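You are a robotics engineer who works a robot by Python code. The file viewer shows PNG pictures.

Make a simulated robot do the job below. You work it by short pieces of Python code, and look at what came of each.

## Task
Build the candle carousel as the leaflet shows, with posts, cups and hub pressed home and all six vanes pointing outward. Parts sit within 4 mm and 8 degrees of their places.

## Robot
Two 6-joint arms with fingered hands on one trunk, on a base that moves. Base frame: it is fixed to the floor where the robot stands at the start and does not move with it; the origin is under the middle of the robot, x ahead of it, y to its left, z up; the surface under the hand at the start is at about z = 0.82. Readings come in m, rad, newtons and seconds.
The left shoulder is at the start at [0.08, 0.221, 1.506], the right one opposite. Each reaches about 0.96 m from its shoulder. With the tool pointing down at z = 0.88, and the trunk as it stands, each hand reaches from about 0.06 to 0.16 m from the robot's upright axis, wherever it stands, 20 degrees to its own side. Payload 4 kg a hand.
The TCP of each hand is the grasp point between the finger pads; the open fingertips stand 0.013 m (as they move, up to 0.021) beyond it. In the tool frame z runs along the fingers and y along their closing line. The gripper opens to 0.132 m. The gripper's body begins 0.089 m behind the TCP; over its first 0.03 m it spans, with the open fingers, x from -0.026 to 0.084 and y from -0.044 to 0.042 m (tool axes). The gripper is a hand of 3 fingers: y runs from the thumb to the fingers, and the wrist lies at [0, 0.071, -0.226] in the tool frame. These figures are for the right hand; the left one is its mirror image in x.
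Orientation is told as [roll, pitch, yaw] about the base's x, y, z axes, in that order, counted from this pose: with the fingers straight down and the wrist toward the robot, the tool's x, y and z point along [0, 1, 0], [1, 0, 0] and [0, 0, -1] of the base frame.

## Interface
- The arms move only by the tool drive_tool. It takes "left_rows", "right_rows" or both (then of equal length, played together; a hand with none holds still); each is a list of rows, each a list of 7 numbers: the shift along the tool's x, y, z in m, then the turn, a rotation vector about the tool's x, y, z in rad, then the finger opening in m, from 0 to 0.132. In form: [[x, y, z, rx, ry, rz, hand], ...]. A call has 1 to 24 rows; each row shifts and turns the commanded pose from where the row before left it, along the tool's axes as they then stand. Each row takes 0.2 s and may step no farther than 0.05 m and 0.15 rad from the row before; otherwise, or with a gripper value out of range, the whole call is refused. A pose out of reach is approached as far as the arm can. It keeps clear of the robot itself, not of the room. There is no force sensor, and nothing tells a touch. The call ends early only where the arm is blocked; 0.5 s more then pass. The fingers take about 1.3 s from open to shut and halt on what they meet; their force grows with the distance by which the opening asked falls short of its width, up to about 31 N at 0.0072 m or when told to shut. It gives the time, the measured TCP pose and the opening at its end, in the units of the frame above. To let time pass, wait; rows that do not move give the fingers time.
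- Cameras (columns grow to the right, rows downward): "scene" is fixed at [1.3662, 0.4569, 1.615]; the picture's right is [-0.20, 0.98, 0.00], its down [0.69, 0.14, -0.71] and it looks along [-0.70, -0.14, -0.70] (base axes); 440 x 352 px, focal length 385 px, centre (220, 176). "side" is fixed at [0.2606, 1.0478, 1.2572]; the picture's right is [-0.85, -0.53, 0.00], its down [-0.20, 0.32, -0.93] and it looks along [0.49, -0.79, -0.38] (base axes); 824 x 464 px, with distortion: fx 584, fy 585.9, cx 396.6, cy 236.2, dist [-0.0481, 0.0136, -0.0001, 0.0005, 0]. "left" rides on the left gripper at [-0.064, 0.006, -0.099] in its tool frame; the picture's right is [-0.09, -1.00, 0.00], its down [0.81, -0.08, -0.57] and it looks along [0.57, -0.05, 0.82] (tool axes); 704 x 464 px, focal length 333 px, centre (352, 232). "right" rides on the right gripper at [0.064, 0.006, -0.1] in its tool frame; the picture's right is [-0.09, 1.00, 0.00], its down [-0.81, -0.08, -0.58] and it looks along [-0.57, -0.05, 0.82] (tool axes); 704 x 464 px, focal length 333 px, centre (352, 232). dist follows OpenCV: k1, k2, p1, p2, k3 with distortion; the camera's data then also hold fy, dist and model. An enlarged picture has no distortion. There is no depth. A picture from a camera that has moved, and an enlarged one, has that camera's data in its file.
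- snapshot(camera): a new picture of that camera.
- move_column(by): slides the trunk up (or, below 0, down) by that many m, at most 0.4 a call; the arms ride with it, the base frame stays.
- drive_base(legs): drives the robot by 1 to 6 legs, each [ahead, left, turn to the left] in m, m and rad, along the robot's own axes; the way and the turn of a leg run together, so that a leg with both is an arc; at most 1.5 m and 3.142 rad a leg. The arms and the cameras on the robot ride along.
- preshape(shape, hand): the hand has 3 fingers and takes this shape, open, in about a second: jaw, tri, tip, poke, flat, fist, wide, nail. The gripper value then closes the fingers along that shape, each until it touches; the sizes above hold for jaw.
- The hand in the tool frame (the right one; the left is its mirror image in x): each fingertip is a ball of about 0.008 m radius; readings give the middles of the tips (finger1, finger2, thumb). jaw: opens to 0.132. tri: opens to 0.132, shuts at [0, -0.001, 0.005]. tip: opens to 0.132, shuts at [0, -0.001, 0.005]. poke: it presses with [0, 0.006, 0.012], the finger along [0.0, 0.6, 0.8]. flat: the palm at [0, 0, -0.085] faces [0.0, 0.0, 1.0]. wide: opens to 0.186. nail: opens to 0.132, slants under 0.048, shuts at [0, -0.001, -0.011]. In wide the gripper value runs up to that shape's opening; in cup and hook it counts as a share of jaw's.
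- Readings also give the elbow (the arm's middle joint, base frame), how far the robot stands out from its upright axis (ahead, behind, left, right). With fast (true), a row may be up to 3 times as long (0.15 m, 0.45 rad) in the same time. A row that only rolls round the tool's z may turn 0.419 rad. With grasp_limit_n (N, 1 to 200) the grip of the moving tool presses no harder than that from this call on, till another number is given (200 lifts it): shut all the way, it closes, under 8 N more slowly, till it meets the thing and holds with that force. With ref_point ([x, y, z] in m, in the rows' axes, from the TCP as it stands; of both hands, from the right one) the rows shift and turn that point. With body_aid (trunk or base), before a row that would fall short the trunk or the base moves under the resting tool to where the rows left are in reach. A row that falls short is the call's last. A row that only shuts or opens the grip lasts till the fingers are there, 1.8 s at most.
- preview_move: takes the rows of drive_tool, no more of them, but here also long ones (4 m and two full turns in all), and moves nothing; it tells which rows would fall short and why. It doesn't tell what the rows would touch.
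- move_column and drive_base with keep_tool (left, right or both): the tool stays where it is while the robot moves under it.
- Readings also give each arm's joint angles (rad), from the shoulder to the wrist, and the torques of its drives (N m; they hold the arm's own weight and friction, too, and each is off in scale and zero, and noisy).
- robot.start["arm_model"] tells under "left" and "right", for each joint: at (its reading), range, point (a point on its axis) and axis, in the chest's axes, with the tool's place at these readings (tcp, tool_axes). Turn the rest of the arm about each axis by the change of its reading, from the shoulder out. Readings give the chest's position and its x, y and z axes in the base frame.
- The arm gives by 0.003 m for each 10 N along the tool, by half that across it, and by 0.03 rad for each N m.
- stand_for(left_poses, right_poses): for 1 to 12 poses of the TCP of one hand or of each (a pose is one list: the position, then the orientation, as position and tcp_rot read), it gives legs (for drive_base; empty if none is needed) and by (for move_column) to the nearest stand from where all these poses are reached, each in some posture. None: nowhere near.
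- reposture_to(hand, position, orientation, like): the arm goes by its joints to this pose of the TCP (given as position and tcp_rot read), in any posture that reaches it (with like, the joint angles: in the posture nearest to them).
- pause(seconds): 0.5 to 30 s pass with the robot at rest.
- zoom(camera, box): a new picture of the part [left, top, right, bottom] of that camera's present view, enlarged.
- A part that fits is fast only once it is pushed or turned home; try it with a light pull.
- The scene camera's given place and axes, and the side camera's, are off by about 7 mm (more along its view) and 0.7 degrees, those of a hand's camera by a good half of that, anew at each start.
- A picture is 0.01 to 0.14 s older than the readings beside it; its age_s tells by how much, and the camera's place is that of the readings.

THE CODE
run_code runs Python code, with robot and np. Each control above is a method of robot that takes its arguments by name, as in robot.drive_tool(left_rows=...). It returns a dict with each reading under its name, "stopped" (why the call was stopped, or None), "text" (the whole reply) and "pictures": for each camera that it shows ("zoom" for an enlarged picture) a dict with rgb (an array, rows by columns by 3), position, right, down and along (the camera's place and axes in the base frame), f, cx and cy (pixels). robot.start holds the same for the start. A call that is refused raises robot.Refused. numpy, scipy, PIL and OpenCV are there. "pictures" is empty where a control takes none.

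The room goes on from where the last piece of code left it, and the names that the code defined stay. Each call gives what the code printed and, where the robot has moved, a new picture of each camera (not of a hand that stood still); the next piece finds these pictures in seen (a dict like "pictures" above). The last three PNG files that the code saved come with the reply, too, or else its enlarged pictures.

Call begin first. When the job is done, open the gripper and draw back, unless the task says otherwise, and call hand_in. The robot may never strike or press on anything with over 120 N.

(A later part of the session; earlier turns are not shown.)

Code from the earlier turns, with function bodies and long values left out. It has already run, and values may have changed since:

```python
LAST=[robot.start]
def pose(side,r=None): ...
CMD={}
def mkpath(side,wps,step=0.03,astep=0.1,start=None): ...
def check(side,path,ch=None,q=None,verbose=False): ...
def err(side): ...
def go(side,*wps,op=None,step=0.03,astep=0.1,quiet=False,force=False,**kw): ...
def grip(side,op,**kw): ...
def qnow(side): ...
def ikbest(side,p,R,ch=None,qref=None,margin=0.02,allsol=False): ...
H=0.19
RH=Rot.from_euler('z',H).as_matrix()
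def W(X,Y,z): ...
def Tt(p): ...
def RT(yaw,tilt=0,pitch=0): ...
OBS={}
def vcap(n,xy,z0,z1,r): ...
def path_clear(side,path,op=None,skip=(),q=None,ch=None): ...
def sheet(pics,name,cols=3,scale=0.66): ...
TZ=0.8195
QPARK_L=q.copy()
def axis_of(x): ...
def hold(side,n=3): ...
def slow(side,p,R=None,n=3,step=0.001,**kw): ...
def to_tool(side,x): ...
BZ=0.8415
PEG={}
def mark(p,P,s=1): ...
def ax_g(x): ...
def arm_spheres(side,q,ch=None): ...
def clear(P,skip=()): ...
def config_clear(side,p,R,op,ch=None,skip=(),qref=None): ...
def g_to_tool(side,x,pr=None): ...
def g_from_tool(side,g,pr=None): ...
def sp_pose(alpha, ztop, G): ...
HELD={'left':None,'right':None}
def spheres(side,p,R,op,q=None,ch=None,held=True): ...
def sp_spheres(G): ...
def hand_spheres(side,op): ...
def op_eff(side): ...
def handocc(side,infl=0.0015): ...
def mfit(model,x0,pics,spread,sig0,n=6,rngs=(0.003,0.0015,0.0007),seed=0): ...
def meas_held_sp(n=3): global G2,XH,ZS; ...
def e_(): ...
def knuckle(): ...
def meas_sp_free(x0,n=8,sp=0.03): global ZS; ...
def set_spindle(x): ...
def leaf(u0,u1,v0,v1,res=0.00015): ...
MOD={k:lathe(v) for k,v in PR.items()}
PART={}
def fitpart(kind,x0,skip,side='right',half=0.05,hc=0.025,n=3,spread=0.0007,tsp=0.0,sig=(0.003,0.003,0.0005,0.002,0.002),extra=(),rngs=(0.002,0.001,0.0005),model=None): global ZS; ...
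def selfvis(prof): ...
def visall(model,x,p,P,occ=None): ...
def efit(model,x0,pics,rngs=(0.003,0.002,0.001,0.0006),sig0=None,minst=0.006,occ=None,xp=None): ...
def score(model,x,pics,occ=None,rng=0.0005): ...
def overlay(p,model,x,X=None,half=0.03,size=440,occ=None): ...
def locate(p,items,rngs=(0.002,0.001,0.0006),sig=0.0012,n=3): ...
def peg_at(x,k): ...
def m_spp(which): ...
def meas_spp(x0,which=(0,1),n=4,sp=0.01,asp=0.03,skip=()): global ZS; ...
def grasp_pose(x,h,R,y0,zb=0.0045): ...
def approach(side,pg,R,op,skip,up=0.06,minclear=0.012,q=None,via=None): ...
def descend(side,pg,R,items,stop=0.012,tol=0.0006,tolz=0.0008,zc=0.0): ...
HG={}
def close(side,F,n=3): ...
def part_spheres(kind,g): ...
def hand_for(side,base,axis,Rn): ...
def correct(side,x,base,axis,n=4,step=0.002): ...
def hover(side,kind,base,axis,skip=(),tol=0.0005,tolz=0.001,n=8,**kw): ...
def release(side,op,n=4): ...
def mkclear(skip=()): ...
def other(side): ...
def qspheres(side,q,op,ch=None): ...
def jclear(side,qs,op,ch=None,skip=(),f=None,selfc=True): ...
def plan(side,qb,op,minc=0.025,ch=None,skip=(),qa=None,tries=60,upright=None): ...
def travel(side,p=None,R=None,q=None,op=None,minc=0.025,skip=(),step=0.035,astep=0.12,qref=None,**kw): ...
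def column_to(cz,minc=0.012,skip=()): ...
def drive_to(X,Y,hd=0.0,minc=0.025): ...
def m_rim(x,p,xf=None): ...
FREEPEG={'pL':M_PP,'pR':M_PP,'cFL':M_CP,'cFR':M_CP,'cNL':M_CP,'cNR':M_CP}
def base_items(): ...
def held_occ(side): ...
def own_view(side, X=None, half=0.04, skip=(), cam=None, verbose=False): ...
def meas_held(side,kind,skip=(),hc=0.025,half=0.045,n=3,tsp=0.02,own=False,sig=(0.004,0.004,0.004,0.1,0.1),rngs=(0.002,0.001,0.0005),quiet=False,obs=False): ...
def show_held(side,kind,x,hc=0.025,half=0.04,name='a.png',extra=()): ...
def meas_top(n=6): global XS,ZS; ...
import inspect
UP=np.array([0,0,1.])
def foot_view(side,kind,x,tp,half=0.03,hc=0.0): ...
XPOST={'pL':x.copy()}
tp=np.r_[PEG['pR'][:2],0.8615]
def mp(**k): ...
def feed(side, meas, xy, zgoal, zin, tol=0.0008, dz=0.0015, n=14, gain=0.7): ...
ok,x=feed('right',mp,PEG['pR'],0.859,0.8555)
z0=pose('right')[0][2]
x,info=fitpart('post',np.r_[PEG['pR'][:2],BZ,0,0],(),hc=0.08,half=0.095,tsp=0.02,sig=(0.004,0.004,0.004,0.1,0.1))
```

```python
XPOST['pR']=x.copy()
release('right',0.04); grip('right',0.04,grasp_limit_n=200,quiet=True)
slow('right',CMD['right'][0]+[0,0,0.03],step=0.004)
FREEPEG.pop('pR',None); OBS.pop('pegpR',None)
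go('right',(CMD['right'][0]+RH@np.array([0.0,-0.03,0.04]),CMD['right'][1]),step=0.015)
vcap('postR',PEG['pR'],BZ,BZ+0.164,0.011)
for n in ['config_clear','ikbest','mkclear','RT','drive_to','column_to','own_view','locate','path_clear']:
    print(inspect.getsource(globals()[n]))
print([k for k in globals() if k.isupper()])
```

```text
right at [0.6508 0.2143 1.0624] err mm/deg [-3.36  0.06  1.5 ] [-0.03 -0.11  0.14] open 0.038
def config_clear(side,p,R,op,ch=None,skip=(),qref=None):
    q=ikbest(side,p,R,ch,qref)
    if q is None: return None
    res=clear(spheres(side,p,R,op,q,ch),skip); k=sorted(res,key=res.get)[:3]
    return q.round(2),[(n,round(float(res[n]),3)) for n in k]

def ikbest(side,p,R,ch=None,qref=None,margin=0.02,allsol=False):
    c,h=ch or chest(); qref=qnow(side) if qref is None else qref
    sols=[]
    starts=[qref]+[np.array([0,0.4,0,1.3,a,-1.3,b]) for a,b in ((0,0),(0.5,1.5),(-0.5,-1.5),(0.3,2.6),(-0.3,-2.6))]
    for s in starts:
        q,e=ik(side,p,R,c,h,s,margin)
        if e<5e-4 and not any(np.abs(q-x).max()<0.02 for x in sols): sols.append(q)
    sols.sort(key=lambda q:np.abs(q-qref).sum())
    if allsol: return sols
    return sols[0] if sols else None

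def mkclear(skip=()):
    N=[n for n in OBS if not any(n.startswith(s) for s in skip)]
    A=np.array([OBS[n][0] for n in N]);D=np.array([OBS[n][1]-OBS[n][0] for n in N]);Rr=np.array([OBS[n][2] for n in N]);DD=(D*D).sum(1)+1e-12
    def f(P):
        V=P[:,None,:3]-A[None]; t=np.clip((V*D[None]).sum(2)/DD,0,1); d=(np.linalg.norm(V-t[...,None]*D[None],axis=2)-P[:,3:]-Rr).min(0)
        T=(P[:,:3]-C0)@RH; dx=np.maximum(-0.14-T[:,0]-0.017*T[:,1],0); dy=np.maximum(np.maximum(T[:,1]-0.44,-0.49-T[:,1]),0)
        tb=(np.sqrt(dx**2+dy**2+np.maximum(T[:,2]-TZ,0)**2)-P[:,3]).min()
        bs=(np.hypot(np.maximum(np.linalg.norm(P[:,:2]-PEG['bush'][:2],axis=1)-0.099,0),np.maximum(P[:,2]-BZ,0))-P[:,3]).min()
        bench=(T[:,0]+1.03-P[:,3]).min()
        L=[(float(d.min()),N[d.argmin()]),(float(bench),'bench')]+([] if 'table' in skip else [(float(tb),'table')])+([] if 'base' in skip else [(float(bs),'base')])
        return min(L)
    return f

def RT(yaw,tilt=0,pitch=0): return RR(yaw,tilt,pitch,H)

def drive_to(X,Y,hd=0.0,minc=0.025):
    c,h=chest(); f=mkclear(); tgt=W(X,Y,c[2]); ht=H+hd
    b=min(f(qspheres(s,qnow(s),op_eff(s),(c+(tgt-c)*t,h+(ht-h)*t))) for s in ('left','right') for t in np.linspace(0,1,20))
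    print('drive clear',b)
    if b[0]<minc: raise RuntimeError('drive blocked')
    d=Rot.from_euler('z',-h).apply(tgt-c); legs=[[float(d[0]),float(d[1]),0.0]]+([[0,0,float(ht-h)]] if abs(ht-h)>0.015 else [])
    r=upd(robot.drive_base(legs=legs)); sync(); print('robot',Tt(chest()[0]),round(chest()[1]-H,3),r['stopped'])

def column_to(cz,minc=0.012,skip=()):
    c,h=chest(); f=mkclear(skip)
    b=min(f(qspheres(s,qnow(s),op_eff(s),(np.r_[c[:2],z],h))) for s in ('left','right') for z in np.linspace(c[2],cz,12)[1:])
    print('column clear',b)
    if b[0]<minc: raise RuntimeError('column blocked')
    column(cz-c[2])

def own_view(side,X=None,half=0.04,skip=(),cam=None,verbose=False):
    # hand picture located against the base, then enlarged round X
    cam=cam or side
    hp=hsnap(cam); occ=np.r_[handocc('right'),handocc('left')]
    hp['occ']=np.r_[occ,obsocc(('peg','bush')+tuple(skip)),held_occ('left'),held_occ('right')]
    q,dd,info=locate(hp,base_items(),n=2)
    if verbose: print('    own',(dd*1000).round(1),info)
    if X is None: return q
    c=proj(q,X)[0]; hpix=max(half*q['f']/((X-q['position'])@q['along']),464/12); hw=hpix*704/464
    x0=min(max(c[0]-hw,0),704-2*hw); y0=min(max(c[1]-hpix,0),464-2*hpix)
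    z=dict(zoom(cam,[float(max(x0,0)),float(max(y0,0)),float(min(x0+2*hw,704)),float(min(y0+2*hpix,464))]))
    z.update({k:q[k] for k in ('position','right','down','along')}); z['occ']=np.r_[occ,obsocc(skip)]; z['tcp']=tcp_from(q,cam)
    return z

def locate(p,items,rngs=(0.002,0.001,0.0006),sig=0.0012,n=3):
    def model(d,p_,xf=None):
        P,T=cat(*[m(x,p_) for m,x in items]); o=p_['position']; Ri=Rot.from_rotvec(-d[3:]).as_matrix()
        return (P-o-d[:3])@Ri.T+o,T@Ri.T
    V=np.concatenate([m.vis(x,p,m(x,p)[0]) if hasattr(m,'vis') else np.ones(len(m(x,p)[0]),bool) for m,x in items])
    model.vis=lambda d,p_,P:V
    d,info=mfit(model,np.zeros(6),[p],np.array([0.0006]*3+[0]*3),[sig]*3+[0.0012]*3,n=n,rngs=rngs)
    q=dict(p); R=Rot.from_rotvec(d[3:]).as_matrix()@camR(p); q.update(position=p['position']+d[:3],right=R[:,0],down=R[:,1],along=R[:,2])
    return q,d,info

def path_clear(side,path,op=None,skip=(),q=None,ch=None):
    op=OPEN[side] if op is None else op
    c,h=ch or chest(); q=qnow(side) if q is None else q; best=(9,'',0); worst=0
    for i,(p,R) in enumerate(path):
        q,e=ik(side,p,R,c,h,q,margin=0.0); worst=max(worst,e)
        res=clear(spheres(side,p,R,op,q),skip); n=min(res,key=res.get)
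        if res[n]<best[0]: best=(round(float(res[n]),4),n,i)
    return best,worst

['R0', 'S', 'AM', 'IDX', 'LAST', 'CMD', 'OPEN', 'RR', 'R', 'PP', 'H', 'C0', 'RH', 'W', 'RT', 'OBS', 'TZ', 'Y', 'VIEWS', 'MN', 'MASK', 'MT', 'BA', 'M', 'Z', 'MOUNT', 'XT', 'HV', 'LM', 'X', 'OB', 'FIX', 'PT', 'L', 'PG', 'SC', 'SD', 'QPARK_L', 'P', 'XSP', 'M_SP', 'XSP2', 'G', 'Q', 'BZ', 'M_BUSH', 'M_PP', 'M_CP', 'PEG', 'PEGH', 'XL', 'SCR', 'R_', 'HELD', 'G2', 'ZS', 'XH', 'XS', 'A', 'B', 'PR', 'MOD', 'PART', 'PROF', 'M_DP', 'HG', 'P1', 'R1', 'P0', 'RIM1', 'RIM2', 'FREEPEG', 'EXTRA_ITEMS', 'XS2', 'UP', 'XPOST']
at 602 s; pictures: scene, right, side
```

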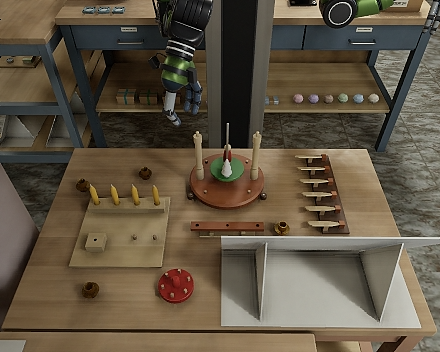

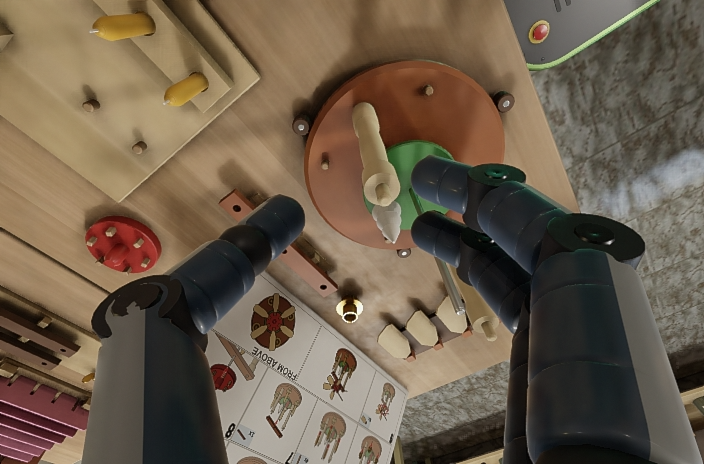

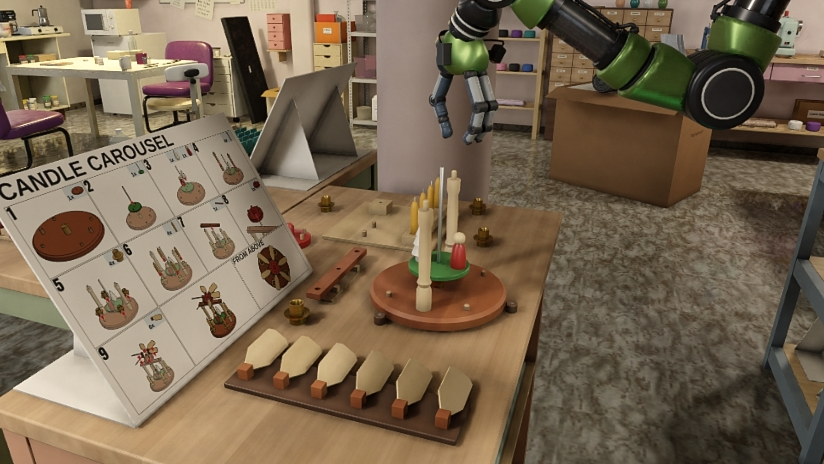

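```python
def scan(side,xy,zb,h,op,yaws,pit=-3,tilts=(0,),stands=None,skip=(),y0=0.002):
    out=[]
    for yaw in yaws:
        for tl in tilts:
            R=RT(yaw,tl,pit); p=grasp_pose(np.r_[xy[:2],zb,0,0],h,R,y0)
            for st in stands or [None]:
                ch=None if st is None else (W(st[0],st[1],st[2]),H+(st[3] if len(st)>3 else 0))
                r=config_clear(side,p,R,op,ch,skip+('peg',))
                if r is not None: out.append((yaw,tl,st,r[0],r[1]))
    return out
for pegn in ['cFL','cFR','cNL','cNR']:
    for side in ['right','left']:
        print(pegn,side)
        for o in scan(side,PEG[pegn],BZ,0.0255,0.034,range(-180,180,15),stands=[(-0.527,0.031,1.45)],skip=('base','table')):
            if o[4][0][1]>0.0: print('   ',o[0],o[3],o[4])
```

```text
cFL right
    -90 [-0.35  0.48  0.    1.09  0.62 -1.37  1.86] [('spindle_d2', 0.001), ('tree', 0.001), ('spindle_d3', 0.002)]
    -60 [-0.35  0.59  0.    0.91  0.64 -1.62  1.39] [('postL', 0.002), ('spindle_d2', 0.013), ('spindle_d3', 0.017)]
    105 [-0.54  0.62  0.    0.87 -0.62 -1.67 -1.3 ] [('postL', 0.006), ('tree', 0.017), ('spindle_d2', 0.017)]
    165 [-0.51  0.42  0.    1.19 -0.48 -1.16 -2.27] [('postL', 0.001), ('spindle_d4', 0.007), ('spindle_d5', 0.01)]
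cFL left
    -75 [-0.44  0.62  0.    0.85 -0.5  -1.89 -0.93] [('postL', 0.002), ('spindle_d2', 0.006), ('tree', 0.008)]
    -60 [-0.42  0.67  0.    0.77 -0.39 -1.96 -0.68] [('spindle', 0.004), ('postL', 0.005), ('spindle_d2', 0.013)]
    90 [-0.26  0.43  0.    1.17  0.63 -1.44  1.8 ] [('tree', 0.002), ('spindle_d2', 0.008), ('postL', 0.009)]
    105 [-0.27  0.39  0.    1.23  0.57 -1.31  2.05] [('tree', 0.017), ('postL', 0.017), ('spindle_d2', 0.017)]
    120 [-0.29  0.35  0.    1.29  0.46 -1.18  2.31] [('postL', 0.009), ('spindle_d2', 0.026), ('spindle_d1', 0.028)]
cFR right
    -120 [-0.16  0.32  0.    1.35  0.51 -1.26  2.2 ] [('postR', 0.008), ('spindle_d9', 0.028), ('spindle_d7', 0.028)]
    -105 [-0.14  0.35  0.    1.29  0.6  -1.39  1.95] [('postR', 0.017), ('tree', 0.018), ('spindle_d0', 0.019)]
    -90 [-0.14  0.4   0.    1.23  0.64 -1.53  1.71] [('tree', 0.004), ('spindle_d0', 0.01), ('spindle_d9', 0.01)]
    60 [-0.31  0.57  0.    0.94 -0.46 -1.99 -0.82] [('spindle', 0.002), ('postR', 0.004), ('spindle_d9', 0.015)]
    75 [-0.33  0.53  0.    1.01 -0.55 -1.89 -1.07] [('postR', 0.004), ('spindle_d9', 0.007), ('tree', 0.008)]
cFR left
    -165 [-0.62  0.55  0.    0.98 -0.53 -1.14 -2.13] [('postR', 0.001), ('spindle_d7', 0.006), ('spindle_d8', 0.01)]
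    -105 [-0.63  0.85  0.    0.43 -0.59 -1.55 -1.11] [('postR', 0.007), ('spindle', 0.016), ('tree', 0.018)]
    60 [-0.45  0.73  0.    0.67  0.65 -1.48  1.41] [('postR', 0.002), ('spindle_d9', 0.015), ('spindle_d0', 0.016)]
cNL right
    -120 [-0.49  0.1   0.    1.64  0.35 -1.19  2.54] [('spindle', 0.002), ('postL', 0.004), ('spindle_d9', 0.014)]
    -105 [-0.46  0.12  0.    1.61  0.49 -1.3   2.27] [('postL', 0.004), ('spindle_d9', 0.006), ('fig', 0.009)]
cNL left
    -120 [-0.59  0.17  0.    1.55 -0.65 -1.73 -1.61] [('postL', 0.002), ('spindle_d9', 0.014), ('spindle_d0', 0.015)]
    75 [-0.33  0.15  0.    1.57  0.65 -1.65  1.72] [('postL', 0.008), ('spindle', 0.015), ('spindle_d0', 0.018)]
cNR right
    -75 [-0.17  0.1   0.    1.63  0.66 -1.76  1.6 ] [('postR', 0.006), ('spindle_d2', 0.016), ('fig', 0.017)]
    90 [-0.43  0.15  0.    1.57 -0.63 -1.95 -1.31] [('spindle_d2', 0.001), ('spindle_d3', 0.001), ('fig', 0.002)]
    120 [-0.44  0.08  0.    1.66 -0.64 -1.66 -1.74] [('postR', 0.002), ('spindle_d2', 0.012), ('spindle_d3', 0.016)]
cNR left
    105 [-0.6   0.23  0.    1.47  0.44 -1.21  2.38] [('postR', 0.002), ('spindle_d2', 0.005), ('fig', 0.009)]
    120 [-0.62  0.2   0.    1.5   0.28 -1.12  2.67] [('spindle', 0.004), ('postR', 0.005), ('spindle_d2', 0.012)]
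at 602 s; pictures: none, as the robot has not moved
```

```python
def geo(side,xy,zb,h,op,yaw,pit=-3,tl=0,skip=(),y0=0.002):
    R=RT(yaw,tl,pit); p=grasp_pose(np.r_[xy[:2],zb,0,0],h,R,y0)
    res=clear(spheres(side,p,R,op),skip+('peg','base','table')); k=min(res,key=res.get); return round(float(res[k])*1000),k
for pegn in ['cFL','cFR','cNL','cNR']:
    for side in ['right','left']:
        L_=[(y,)+geo(side,PEG[pegn],BZ,0.0255,0.032,y) for y in range(-180,180,5)]
        print(pegn,side,[(y,c) for y,c,k in L_ if c>=8])
```

```text
cFL right [(110, 11)]
cFL left [(100, 12), (105, 17), (110, 16), (115, 13), (120, 9)]
cFR right [(-120, 8), (-115, 11), (-110, 15), (-105, 17), (-100, 13), (-95, 9), (70, 8)]
cFR left [(-110, 10)]
cNL right [(-110, 8), (60, 8), (65, 11), (70, 15), (75, 17), (80, 14), (85, 9)]
cNL left [(70, 9), (75, 8)]
cNR right [(-70, 11)]
cNR left [(-80, 12), (-75, 16), (-70, 16), (-65, 13), (-60, 9)]
at 602 s; pictures: none, as the robot has not moved
```

```python
def reach(side,xy,zb,h,yaw,st,pit=-3,tl=0,marg=0.08,dz=(0,0.05)):
    R=RT(yaw,tl,pit); ch=(W(*st[:3]),H+(st[3] if len(st)>3 else 0)); q=None
    for d in dz:
        p=grasp_pose(np.r_[xy[:2],zb+d,0,0],h,R,0.002)
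        q_=ikbest(side,p,R,ch,q,margin=marg)
        if q_ is None: return None
        if q is None: q=q_
    return q
import itertools,time
t0=time.time()
tasks={'cFL-L':('left','cFL',107),'cFL-R':('right','cFL',110),'cFR-R':('right','cFR',-106),'cNL-R':('right','cNL',74),'cNR-L':('left','cNR',-73),'cNR-R':('right','cNR',-70)}
for X in (-0.64,-0.58,-0.527,-0.46):
  for Y in (0.13,0.031,-0.07):
    for cz in (1.35,1.45,1.55):
        st=(X,Y,cz); print(st,[k for k,(s,pn,yw) in tasks.items() if reach(s,PEG[pn],BZ,0.0255,yw,st) is not None])
print(time.time()-t0)
```

```text
(-0.64, 0.13, 1.35) ['cFL-L', 'cFL-R', 'cFR-R']
(-0.64, 0.13, 1.45) ['cFR-R']
(-0.64, 0.13, 1.55) ['cNL-R', 'cNR-R']
(-0.64, 0.031, 1.35) ['cFL-L', 'cFR-R']
(-0.64, 0.031, 1.45) ['cFL-L', 'cFR-R', 'cNR-R']
(-0.64, 0.031, 1.55) ['cNR-R']
(-0.64, -0.07, 1.35) ['cFL-L', 'cFR-R', 'cNR-R']
(-0.64, -0.07, 1.45) ['cFL-L', 'cNR-R']
(-0.64, -0.07, 1.55) ['cNR-R']
(-0.58, 0.13, 1.35) ['cFL-L', 'cFL-R', 'cFR-R']
(-0.58, 0.13, 1.45) ['cFL-L', 'cFL-R', 'cFR-R']
(-0.58, 0.13, 1.55) ['cFR-R', 'cNL-R', 'cNR-R']
(-0.58, 0.031, 1.35) ['cFL-L', 'cFL-R', 'cFR-R']
(-0.58, 0.031, 1.45) ['cFL-L', 'cFL-R', 'cFR-R', 'cNR-R']
(-0.58, 0.031, 1.55) ['cFR-R', 'cNL-R', 'cNR-R']
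(-0.58, -0.07, 1.35) ['cFL-L', 'cFR-R']
(-0.58, -0.07, 1.45) ['cFL-L', 'cFR-R', 'cNR-R']
(-0.58, -0.07, 1.55) ['cFL-L', 'cNR-L', 'cNR-R']
(-0.527, 0.13, 1.35) ['cFL-L', 'cFR-R']
(-0.527, 0.13, 1.45) ['cFL-L', 'cFL-R', 'cFR-R']
(-0.527, 0.13, 1.55) ['cFL-L', 'cFL-R', 'cFR-R', 'cNR-R']
(-0.527, 0.031, 1.35) ['cFL-L', 'cFR-R']
(-0.527, 0.031, 1.45) ['cFL-L', 'cFL-R', 'cFR-R', 'cNR-R']
(-0.527, 0.031, 1.55) ['cFL-L', 'cFR-R', 'cNR-R']
(-0.527, -0.07, 1.35) ['cFL-L', 'cFR-R']
(-0.527, -0.07, 1.45) ['cFL-L', 'cFR-R', 'cNR-R']
(-0.527, -0.07, 1.55) ['cFL-L', 'cFR-R', 'cNR-R']
(-0.46, 0.13, 1.35) ['cFL-L', 'cFR-R']
(-0.46, 0.13, 1.45) ['cFL-L', 'cFL-R', 'cFR-R']
(-0.46, 0.13, 1.55) ['cFL-L', 'cFL-R', 'cFR-R', 'cNR-R']
(-0.46, 0.031, 1.35) ['cFL-L', 'cFR-R']
(-0.46, 0.031, 1.45) ['cFL-L', 'cFL-R', 'cFR-R', 'cNR-R']
(-0.46, 0.031, 1.55) ['cFL-L', 'cFL-R', 'cFR-R', 'cNR-R']
(-0.46, -0.07, 1.35) ['cFL-L', 'cFR-R']
(-0.46, -0.07, 1.45) ['cFL-L', 'cFL-R', 'cFR-R', 'cNR-R']
(-0.46, -0.07, 1.55) ['cFL-L', 'cFR-R', 'cNR-R']
40.65152668952942
at 602 s; pictures: none, as the robot has not moved
```

```python
print({k:Tt(v[:3]).round(4) for k,v in PART.items()})
for cup,side,sts in [('cupA','left',[(-0.527,0.031,1.5),(-0.527,0.031,1.42)]),('cupB','right',[(-0.527,0.031,1.5),(-0.58,0.031,1.55)]),('cupC','right',[(-0.527,0.031,1.5),(-0.58,0.031,1.55),(-0.58,0.031,1.45)]),('cupD','right',[(-0.43,0.031,1.25),(-0.43,-0.07,1.3)])]:
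    for st in sts:
        o=scan(side,PART[cup],TZ,0.0255,0.04,range(-180,180,15),stands=[st],skip=(cup,'table'))
        print(cup,st,[(a[0],round(a[4][0][1]*1000)) for a in o])
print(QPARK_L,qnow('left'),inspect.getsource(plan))
```

```text
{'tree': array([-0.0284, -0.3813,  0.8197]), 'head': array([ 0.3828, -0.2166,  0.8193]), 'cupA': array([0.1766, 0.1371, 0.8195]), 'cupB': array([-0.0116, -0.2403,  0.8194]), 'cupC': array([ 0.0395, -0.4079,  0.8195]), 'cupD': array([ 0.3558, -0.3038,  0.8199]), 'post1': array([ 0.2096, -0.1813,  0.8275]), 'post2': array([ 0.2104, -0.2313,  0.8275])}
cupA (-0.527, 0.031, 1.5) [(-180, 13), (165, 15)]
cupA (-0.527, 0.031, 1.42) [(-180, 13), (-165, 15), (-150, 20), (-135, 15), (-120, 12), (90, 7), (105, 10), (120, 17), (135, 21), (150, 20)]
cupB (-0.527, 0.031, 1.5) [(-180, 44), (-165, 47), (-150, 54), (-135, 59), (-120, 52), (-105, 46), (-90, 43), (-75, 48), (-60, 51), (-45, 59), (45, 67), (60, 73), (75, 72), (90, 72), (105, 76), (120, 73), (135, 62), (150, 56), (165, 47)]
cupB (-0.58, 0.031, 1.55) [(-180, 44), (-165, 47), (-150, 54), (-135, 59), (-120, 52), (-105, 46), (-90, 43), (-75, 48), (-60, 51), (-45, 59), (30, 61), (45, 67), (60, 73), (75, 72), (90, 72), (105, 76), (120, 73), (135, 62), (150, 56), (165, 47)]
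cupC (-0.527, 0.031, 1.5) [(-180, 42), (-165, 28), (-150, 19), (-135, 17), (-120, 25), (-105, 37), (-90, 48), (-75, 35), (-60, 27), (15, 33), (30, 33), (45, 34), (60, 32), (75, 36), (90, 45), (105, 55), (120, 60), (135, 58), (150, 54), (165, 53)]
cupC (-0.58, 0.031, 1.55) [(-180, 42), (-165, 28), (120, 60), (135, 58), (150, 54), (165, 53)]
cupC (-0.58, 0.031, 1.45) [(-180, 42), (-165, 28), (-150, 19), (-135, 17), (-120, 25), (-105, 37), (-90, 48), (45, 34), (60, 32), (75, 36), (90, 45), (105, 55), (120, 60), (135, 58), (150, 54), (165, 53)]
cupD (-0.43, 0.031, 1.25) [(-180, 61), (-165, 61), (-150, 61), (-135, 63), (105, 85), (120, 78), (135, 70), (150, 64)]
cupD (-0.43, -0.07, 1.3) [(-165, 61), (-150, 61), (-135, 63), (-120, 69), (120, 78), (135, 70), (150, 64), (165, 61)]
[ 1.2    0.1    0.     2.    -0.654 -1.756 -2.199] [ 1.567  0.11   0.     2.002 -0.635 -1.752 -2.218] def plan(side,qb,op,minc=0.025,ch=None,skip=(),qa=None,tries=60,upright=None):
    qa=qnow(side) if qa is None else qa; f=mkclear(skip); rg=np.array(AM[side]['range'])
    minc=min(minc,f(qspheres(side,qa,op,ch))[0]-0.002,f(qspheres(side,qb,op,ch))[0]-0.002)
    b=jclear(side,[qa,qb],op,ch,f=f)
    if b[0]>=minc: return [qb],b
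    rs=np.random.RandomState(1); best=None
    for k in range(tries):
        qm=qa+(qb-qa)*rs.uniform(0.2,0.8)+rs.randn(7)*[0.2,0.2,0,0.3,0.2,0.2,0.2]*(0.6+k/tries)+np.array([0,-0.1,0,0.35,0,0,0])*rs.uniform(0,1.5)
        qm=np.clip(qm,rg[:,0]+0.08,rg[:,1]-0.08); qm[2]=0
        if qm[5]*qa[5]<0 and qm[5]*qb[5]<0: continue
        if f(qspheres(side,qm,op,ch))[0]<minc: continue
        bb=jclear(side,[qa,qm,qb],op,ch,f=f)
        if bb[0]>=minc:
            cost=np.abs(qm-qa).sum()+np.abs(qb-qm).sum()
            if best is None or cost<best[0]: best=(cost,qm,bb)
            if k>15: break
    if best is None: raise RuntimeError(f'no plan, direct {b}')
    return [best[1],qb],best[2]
at 602 s; pictures: none, as the robot has not moved
```

```python
Rg=RT(-70,0,-3); xC=PART['cupB'].copy(); pg=grasp_pose(xC,0.025,Rg,0.002)
go('right',(W(-0.02,-0.22,1.06),CMD['right'][1]),step=0.02)
travel('right',pg+[0,0,0.09],Rg,op=0.036,minc=0.04)
print(qnow('right').round(2))
xC,info=fitpart('cup',xC,('cupB',),hc=0.016,half=0.035); print(Tt(xC[:3]),info['inl'])
sheet([overlay(z_,MOD['cup'],xC,xC[:3]+[0,0,0.016],0.035,560) for z_ in ZS],'a.png',cols=2,scale=1)
```

```text
right at [0.6407 0.0996 1.0607] err mm/deg [-2.21 -1.58  0.7 ] [ 0.08 -0.15  0.14] open 0.038
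Traceback (most recent call last):
  File "code115", line 3, in <module>
    travel('right',pg+[0,0,0.09],Rg,op=0.036,minc=0.04)
    ~~~~~~^^^^^^^^^^^^^^^^^^^^^^^^^^^^^^^^^^^^^^^^^^^^^
  File "code81", line 49, in travel
    if q is None: raise RuntimeError('no ik')
                  ^^^^^^^^^^^^^^^^^^^^^^^^^^^
RuntimeError: no ik
at 604 s; pictures: scene, right, side
```

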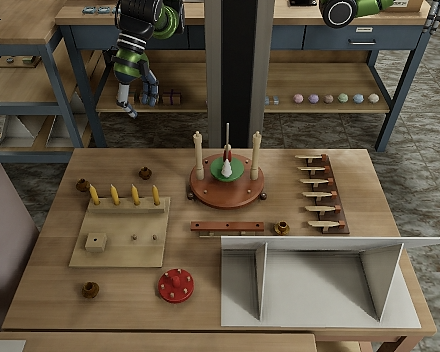

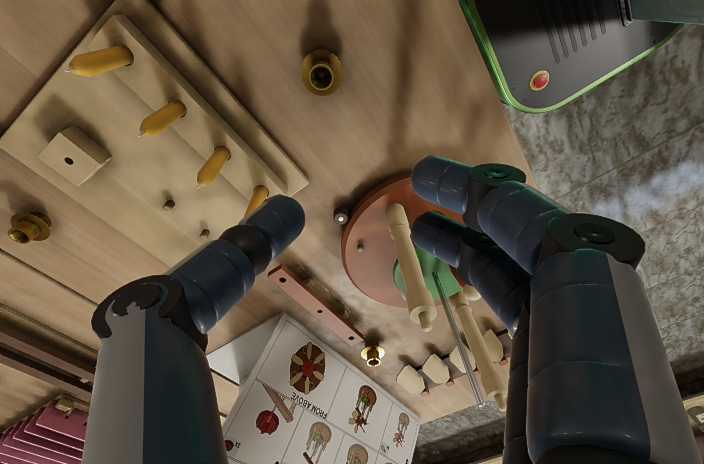

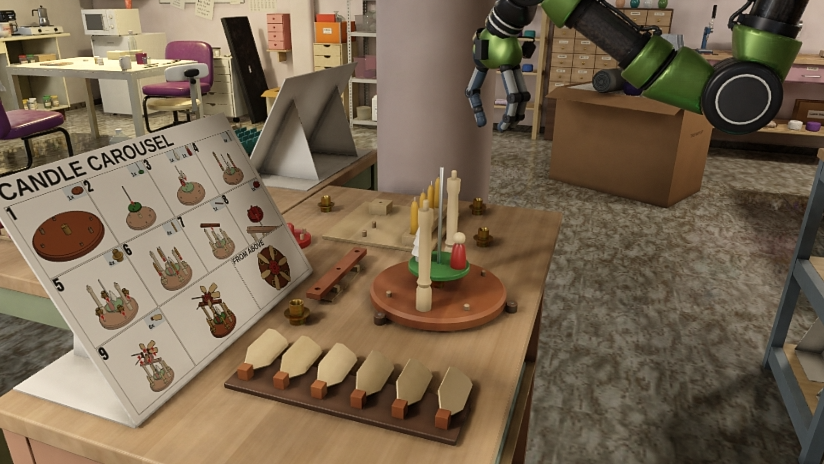

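```python
for cz in (1.5,1.55):
  for yw in (-70,-80,-90):
    print(cz,yw,[reach('right',PART['cupB'],TZ,0.025,yw,(-0.527,0.031,cz),dz=(0,d)) is not None for d in (0.05,0.07,0.09,0.12)],[reach('right',PEG['cNR'],BZ,0.025,yw,(-0.527,0.031,cz),dz=(0,d)) is not None for d in (0.03,0.05,0.07,0.09)])
column_to(1.55)
Rg=RT(-80,0,-3); pg=grasp_pose(xC,0.025,Rg,0.002)
travel('right',pg+[0,0,0.08],Rg,op=0.036,minc=0.04)
print(qnow('right').round(2))
xC,info=fitpart('cup',xC,('cupB',),hc=0.016,half=0.035); print(Tt(xC[:3]),info['inl'])
sheet([overlay(z_,MOD['cup'],xC,xC[:3]+[0,0,0.016],0.035,560) for z_ in ZS],'a.png',cols=2,scale=1)
```

```text
1.5 -70 [False, False, False, False] [True, True, True, True]
1.5 -80 [True, True, False, False] [True, True, True, True]
1.5 -90 [True, True, True, False] [True, True, True, True]
1.55 -70 [True, True, True, False] [True, True, True, True]
1.55 -80 [True, True, True, True] [True, True, True, True]
1.55 -90 [True, True, True, True] [True, True, True, True]
column clear (0.12368322123567337, 'postR')
chest [0.0926, 0.2505, 1.5466] [-0.799, 0.041]
travel 1 clear 0.047 w2
right at [0.653  0.0855 0.9306] err mm/deg [-1.18  0.54  1.86] [ 0.29  0.11 -0.27] open 0.0352
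[ 0.24  0.21  0.    1.39  0.62 -1.83  1.26]
[-0.0117 -0.2403  0.8193] [0.8, 0.93]
at 619 s; pictures: scene, right, left, side, a.png
```

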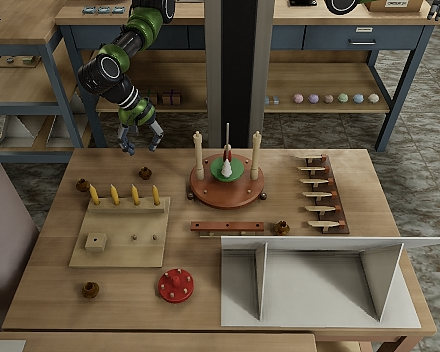

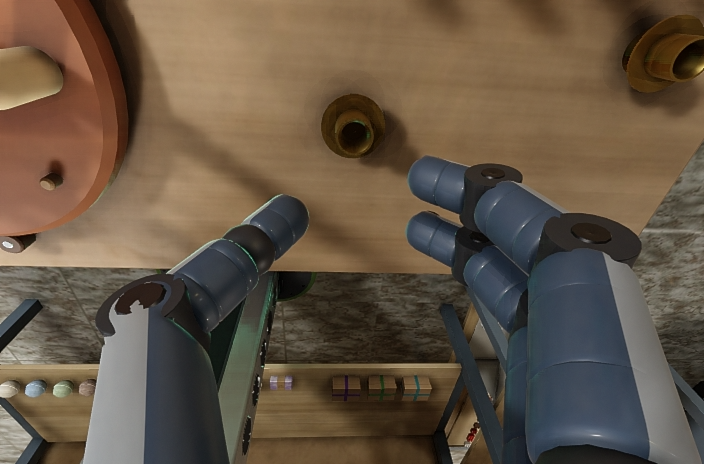

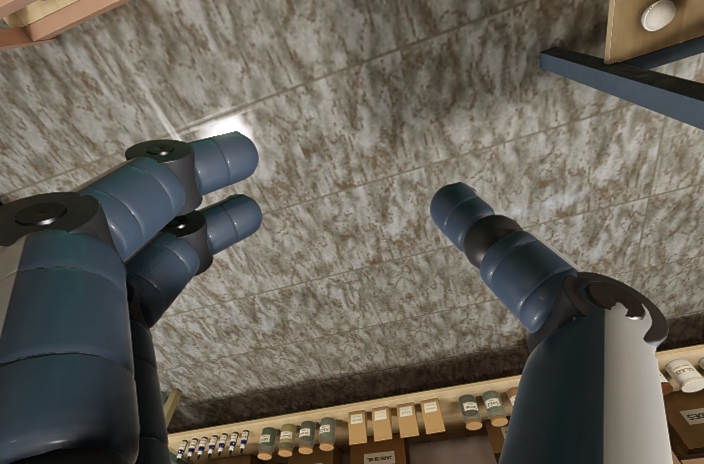

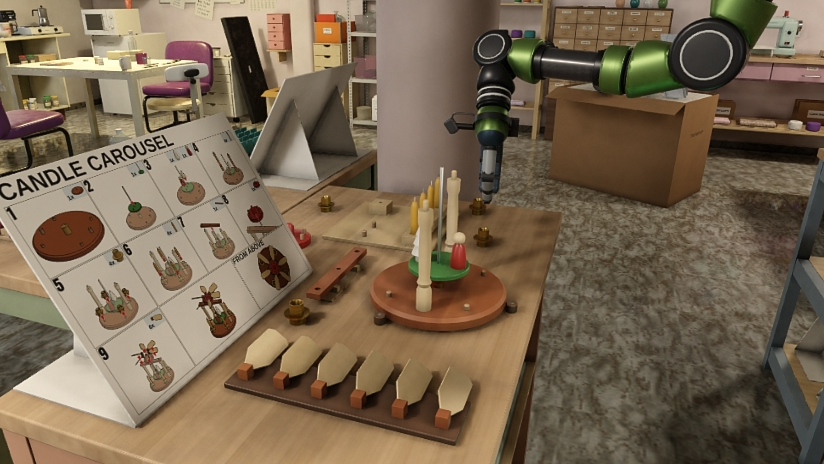

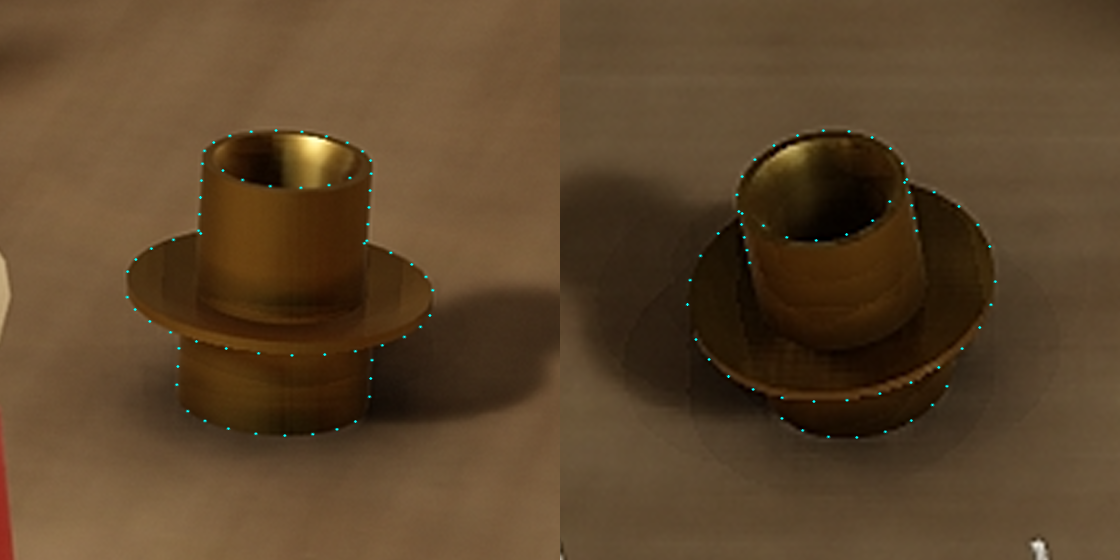

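```python
Rg=RT(-80,0,-2); pg=grasp_pose(xC,0.025,Rg,0.0015)
ok,q=descend('right',pg,Rg,[(MOD['cup'],xC)]); print(ok)
if ok:
    HG['right']=to_tool('right',xC); close('right',5); close('right',10)
    x=meas_held('right','cup',skip=('cupB',),hc=0.016,half=0.035)
    show_held('right','cup',x,hc=0.016,half=0.035)
```

```text
vis-read [-0.9  0.1  0.2] [0.62] [48]
  above [-1.34  0.94  3.48]
    vis-read [0.7 0.6 1.9] [0.64] [47]
  servo 0 [0.86 2.02 2.15]
    vis-read [ 0.6 -0.   1.2] [0.62] [48]
  servo 1 [ 0.64 -1.    0.35]
    vis-read [ 0.6 -0.2  1. ] [0.62] [47]
  servo 2 [-0.23  0.08 -0.51]
True
closed 0.0163 [[0.0118, 0.0173, 0.0049], [-0.0117, 0.015, 0.0057], [0.0, -0.0186, 0.0031]]
closed 0.0167 [[0.0118, 0.0173, 0.0049], [-0.0117, 0.015, 0.0057], [0.0, -0.0186, 0.0031]]
    cup [-0.0118 -0.2379  0.8193] [0.001 0.001 1.   ] in hand [ 3.  -0.6 28.2] [ 0.001  0.028 -1.   ] [0.83, 0.92] [35, 38]
at 632 s; pictures: scene, right, side, a.png
```

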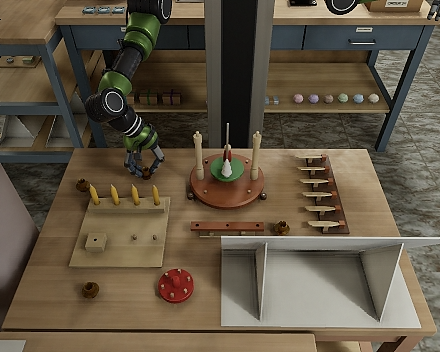

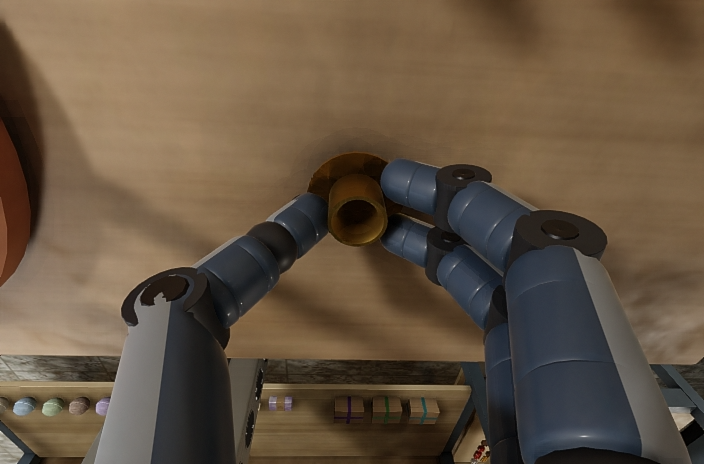

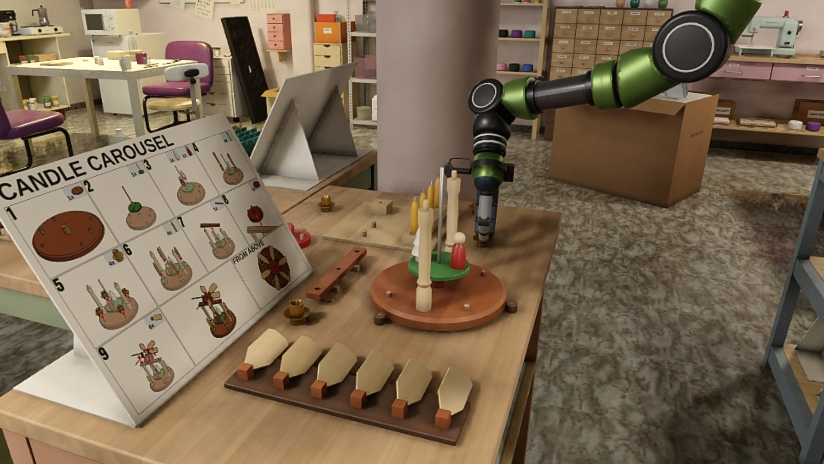

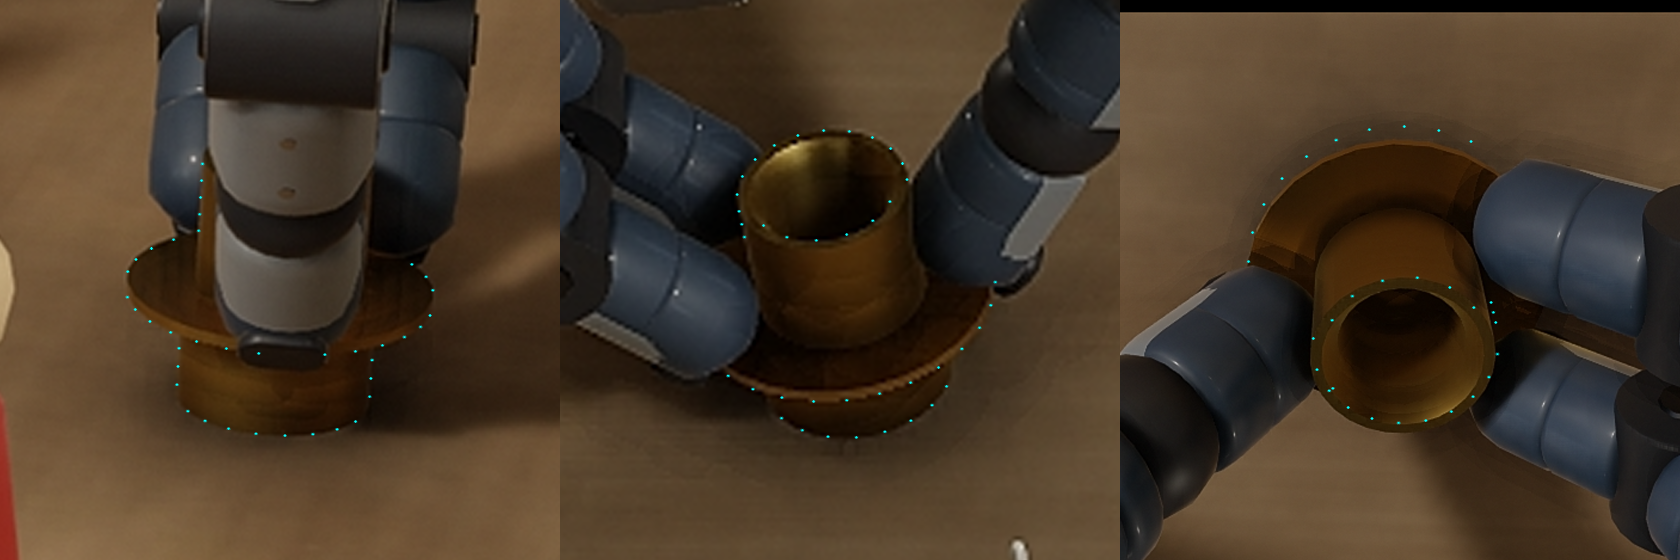

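```python
del OBS['cupB']
slow('right',CMD['right'][0]+[0,0,0.012],step=0.002)
slow('right',CMD['right'][0]+[0,0,0.035],step=0.005)
x=meas_held('right','cup',hc=0.016,half=0.035,own=True)
print(LAST[0]['right_opening'],LAST[0]['right_fingertips'])
HELD['right']=part_spheres('cup',HG['right'])
show_held('right','cup',x,hc=0.016,half=0.035)
def tpath(side,pts,yaws,pit=-2):
    return [hand_for(side,W(*p) if len(p)==3 else p[0],UP,RT(y,0,pit)) for p,y in zip(pts,yaws)]
T_=Tt(PEG['cNR'])
wps=tpath('right',[(-0.06,-0.2,0.868),(-0.11,-0.11,0.868),(T_[0]-0.025,T_[1]-0.01,0.866),(T_[0],T_[1],0.860)],[-75,-70,-70,-70])
path=mkpath('right',wps,0.01); print(check('right',path)[:2], path_clear('right',path,0.017,('peg',)))
```

```text
own [-0.3 -0.4  1.   0.2  0.3 -0.5] {'n': [26], 'inl': [0.88], 'sd': array([0.66, 0.65, 0.98, 1.23, 1.25, 1.3 ]), 'score': 22.6}
    cup [-0.0113 -0.2381  0.8639] [-0.015 -0.     1.   ] in hand [ 1.  -1.1 28.2] [-0.016  0.029 -0.999] [0.82, 0.8, 0.21] [33, 40, 29]
0.0164 [[0.0118, 0.0173, 0.0049], [-0.0117, 0.015, 0.0057], [0.0, -0.0186, 0.0031]]
(np.float64(1.530825173461587e-10), np.float64(0.039328315904409106)) ((0.0002, 'postR', 21), np.float64(1.530825173461587e-10))
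at 635 s; pictures: scene, right, side, a.png
```

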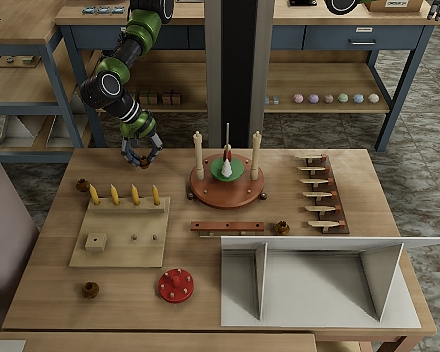

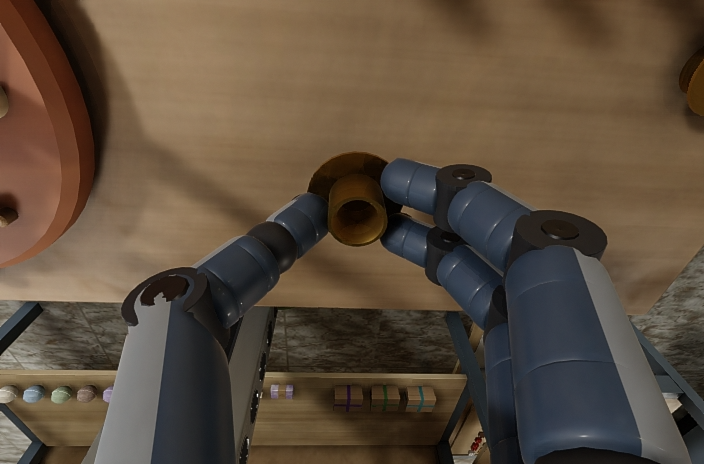

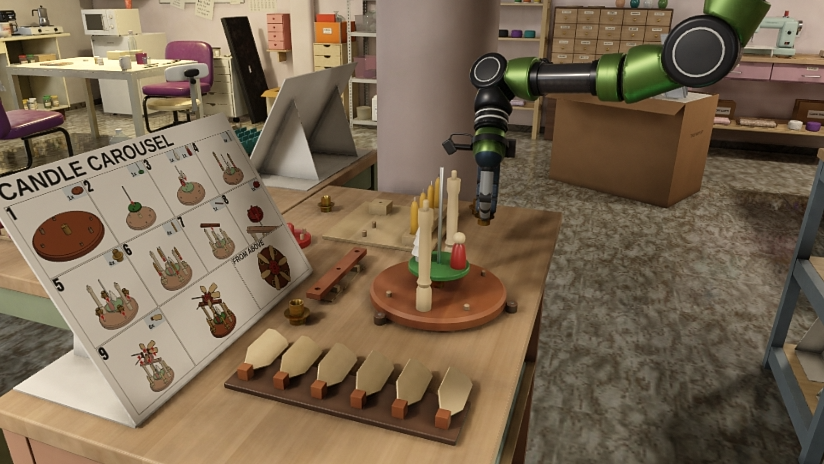

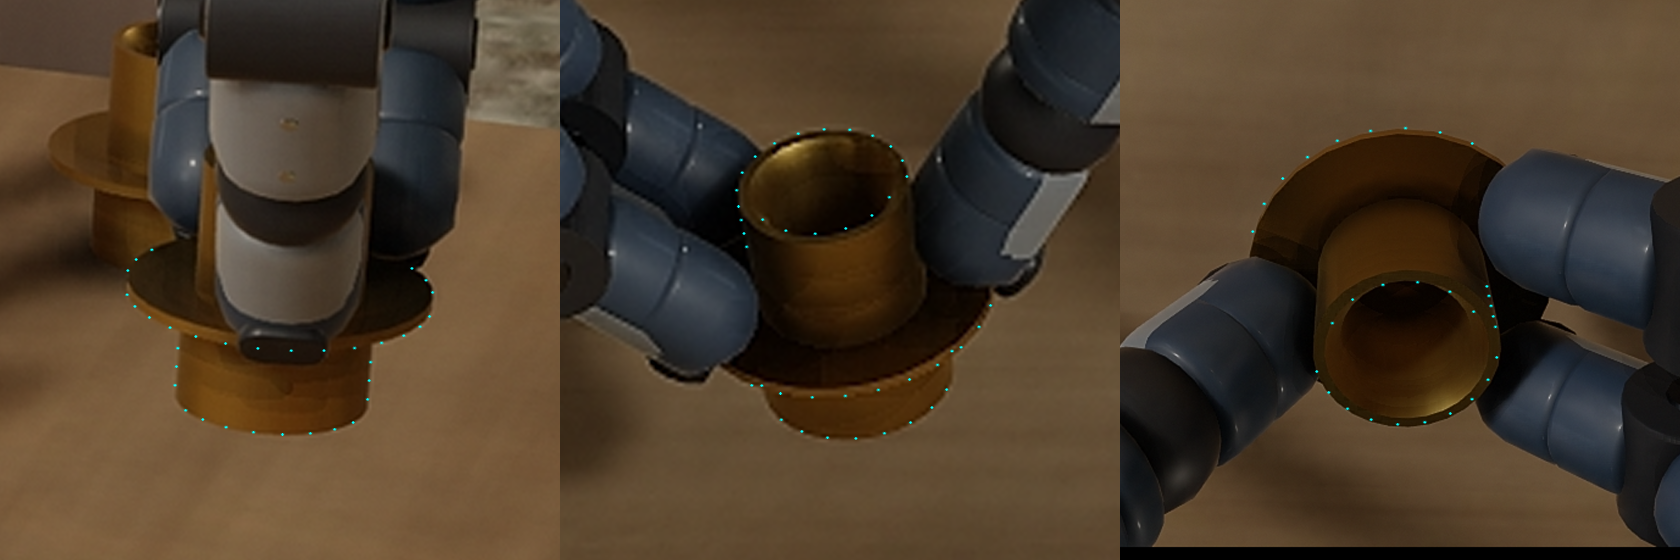

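```python
def entry(side,xy,z,yaws,op,L=0.08,pit=-2,dirs=range(0,360,10),skip=('peg',),top=6,tl=0):
    f=mkclear(skip+('base','table')); out=[]
    for yw in yaws:
        p,R=hand_for(side,np.r_[xy[:2],z],UP,RT(yw,tl,pit)); S_=spheres(side,p,R,op); 
        for th in dirs:
            d=RH@np.array([np.cos(np.radians(th)),np.sin(np.radians(th)),0])
            cs=[f(S_+np.r_[d*s,0]) for s in np.linspace(0,L,17)]
            out.append((round(min(cs)[0]*1000,1),round(np.mean([min(c[0],0.03) for c in cs])*1000,1),yw,th,min(cs)[1]))
    out.sort(reverse=True); return out[:top]
print(entry('right',PEG['cNR'],0.858,range(-80,-55,2),0.017))
print([(y,geo('right',PEG['cNR'],BZ,0.024,0.03,y,pit=-2,y0=0)) for y in range(-78,-58,2)])
```

```text
[(10.8, np.float64(21.5), -66, 180, 'postR'), (9.6, np.float64(20.2), -64, 190, 'spindle'), (9.1, np.float64(19.9), -68, 170, 'postR'), (9.0, np.float64(19.4), -66, 170, 'spindle'), (9.0, np.float64(19.0), -66, 190, 'postR'), (8.8, np.float64(20.8), -64, 180, 'spindle')]
[(-78, (-1, 'postR')), (-76, (1, 'postR')), (-74, (3, 'postR')), (-72, (5, 'postR')), (-70, (7, 'postR')), (-68, (9, 'postR')), (-66, (11, 'spindle')), (-64, (9, 'spindle')), (-62, (6, 'spindle')), (-60, (4, 'spindle'))]
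at 635 s; pictures: none, as the robot has not moved
```

```python
wps=tpath('right',[(-0.07,-0.2,0.866),(-0.135,-0.11,0.866),(T_[0]-0.08,T_[1],0.862)],[-75,-68,-66])
wp2=tpath('right',[(T_[0]-0.035,T_[1],0.860)],[-66])
path=mkpath('right',wps+wp2+tpath('right',[(T_[0],T_[1],0.858),(T_[0],T_[1],0.836)],[-66,-66]),0.01); print(check('right',path)[:2], path_clear('right',path,0.017,('peg','base')))
go('right',*wps,step=0.012); go('right',*wp2,step=0.004)
x=meas_held('right','cup',hc=0.016,half=0.035,own=True)
show_held('right','cup',x,hc=0.016,half=0.035)
```

```text
(np.float64(2.324341146564835e-08), np.float64(0.0342220855754487)) ((0.0108, 'postR', 32), np.float64(2.324341146564835e-08))
right at [0.5026 0.2333 0.8927] err mm/deg [-0.53  1.51  2.46] [ 0.42  0.38 -0.38] open 0.0164
right at [0.5472 0.2416 0.8916] err mm/deg [-0.12  1.31  3.36] [ 0.42  0.38 -0.38] open 0.0164
    own [-0.7  1.1 -1.4 -0.1 -0.5 -0.3] {'n': [58], 'inl': [0.81], 'sd': array([0.21, 0.23, 0.24, 1.19, 1.38, 1.02]), 'score': 49.4}
    cup [-0.0866 -0.0622  0.8625] [0.017 0.    1.   ] in hand [ 2.  -1.9 29. ] [-0.001  0.025 -1.   ] [0.81, 0.71, 0.38] [43, 34, 29]
at 642 s; pictures: scene, right, side, a.png
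```

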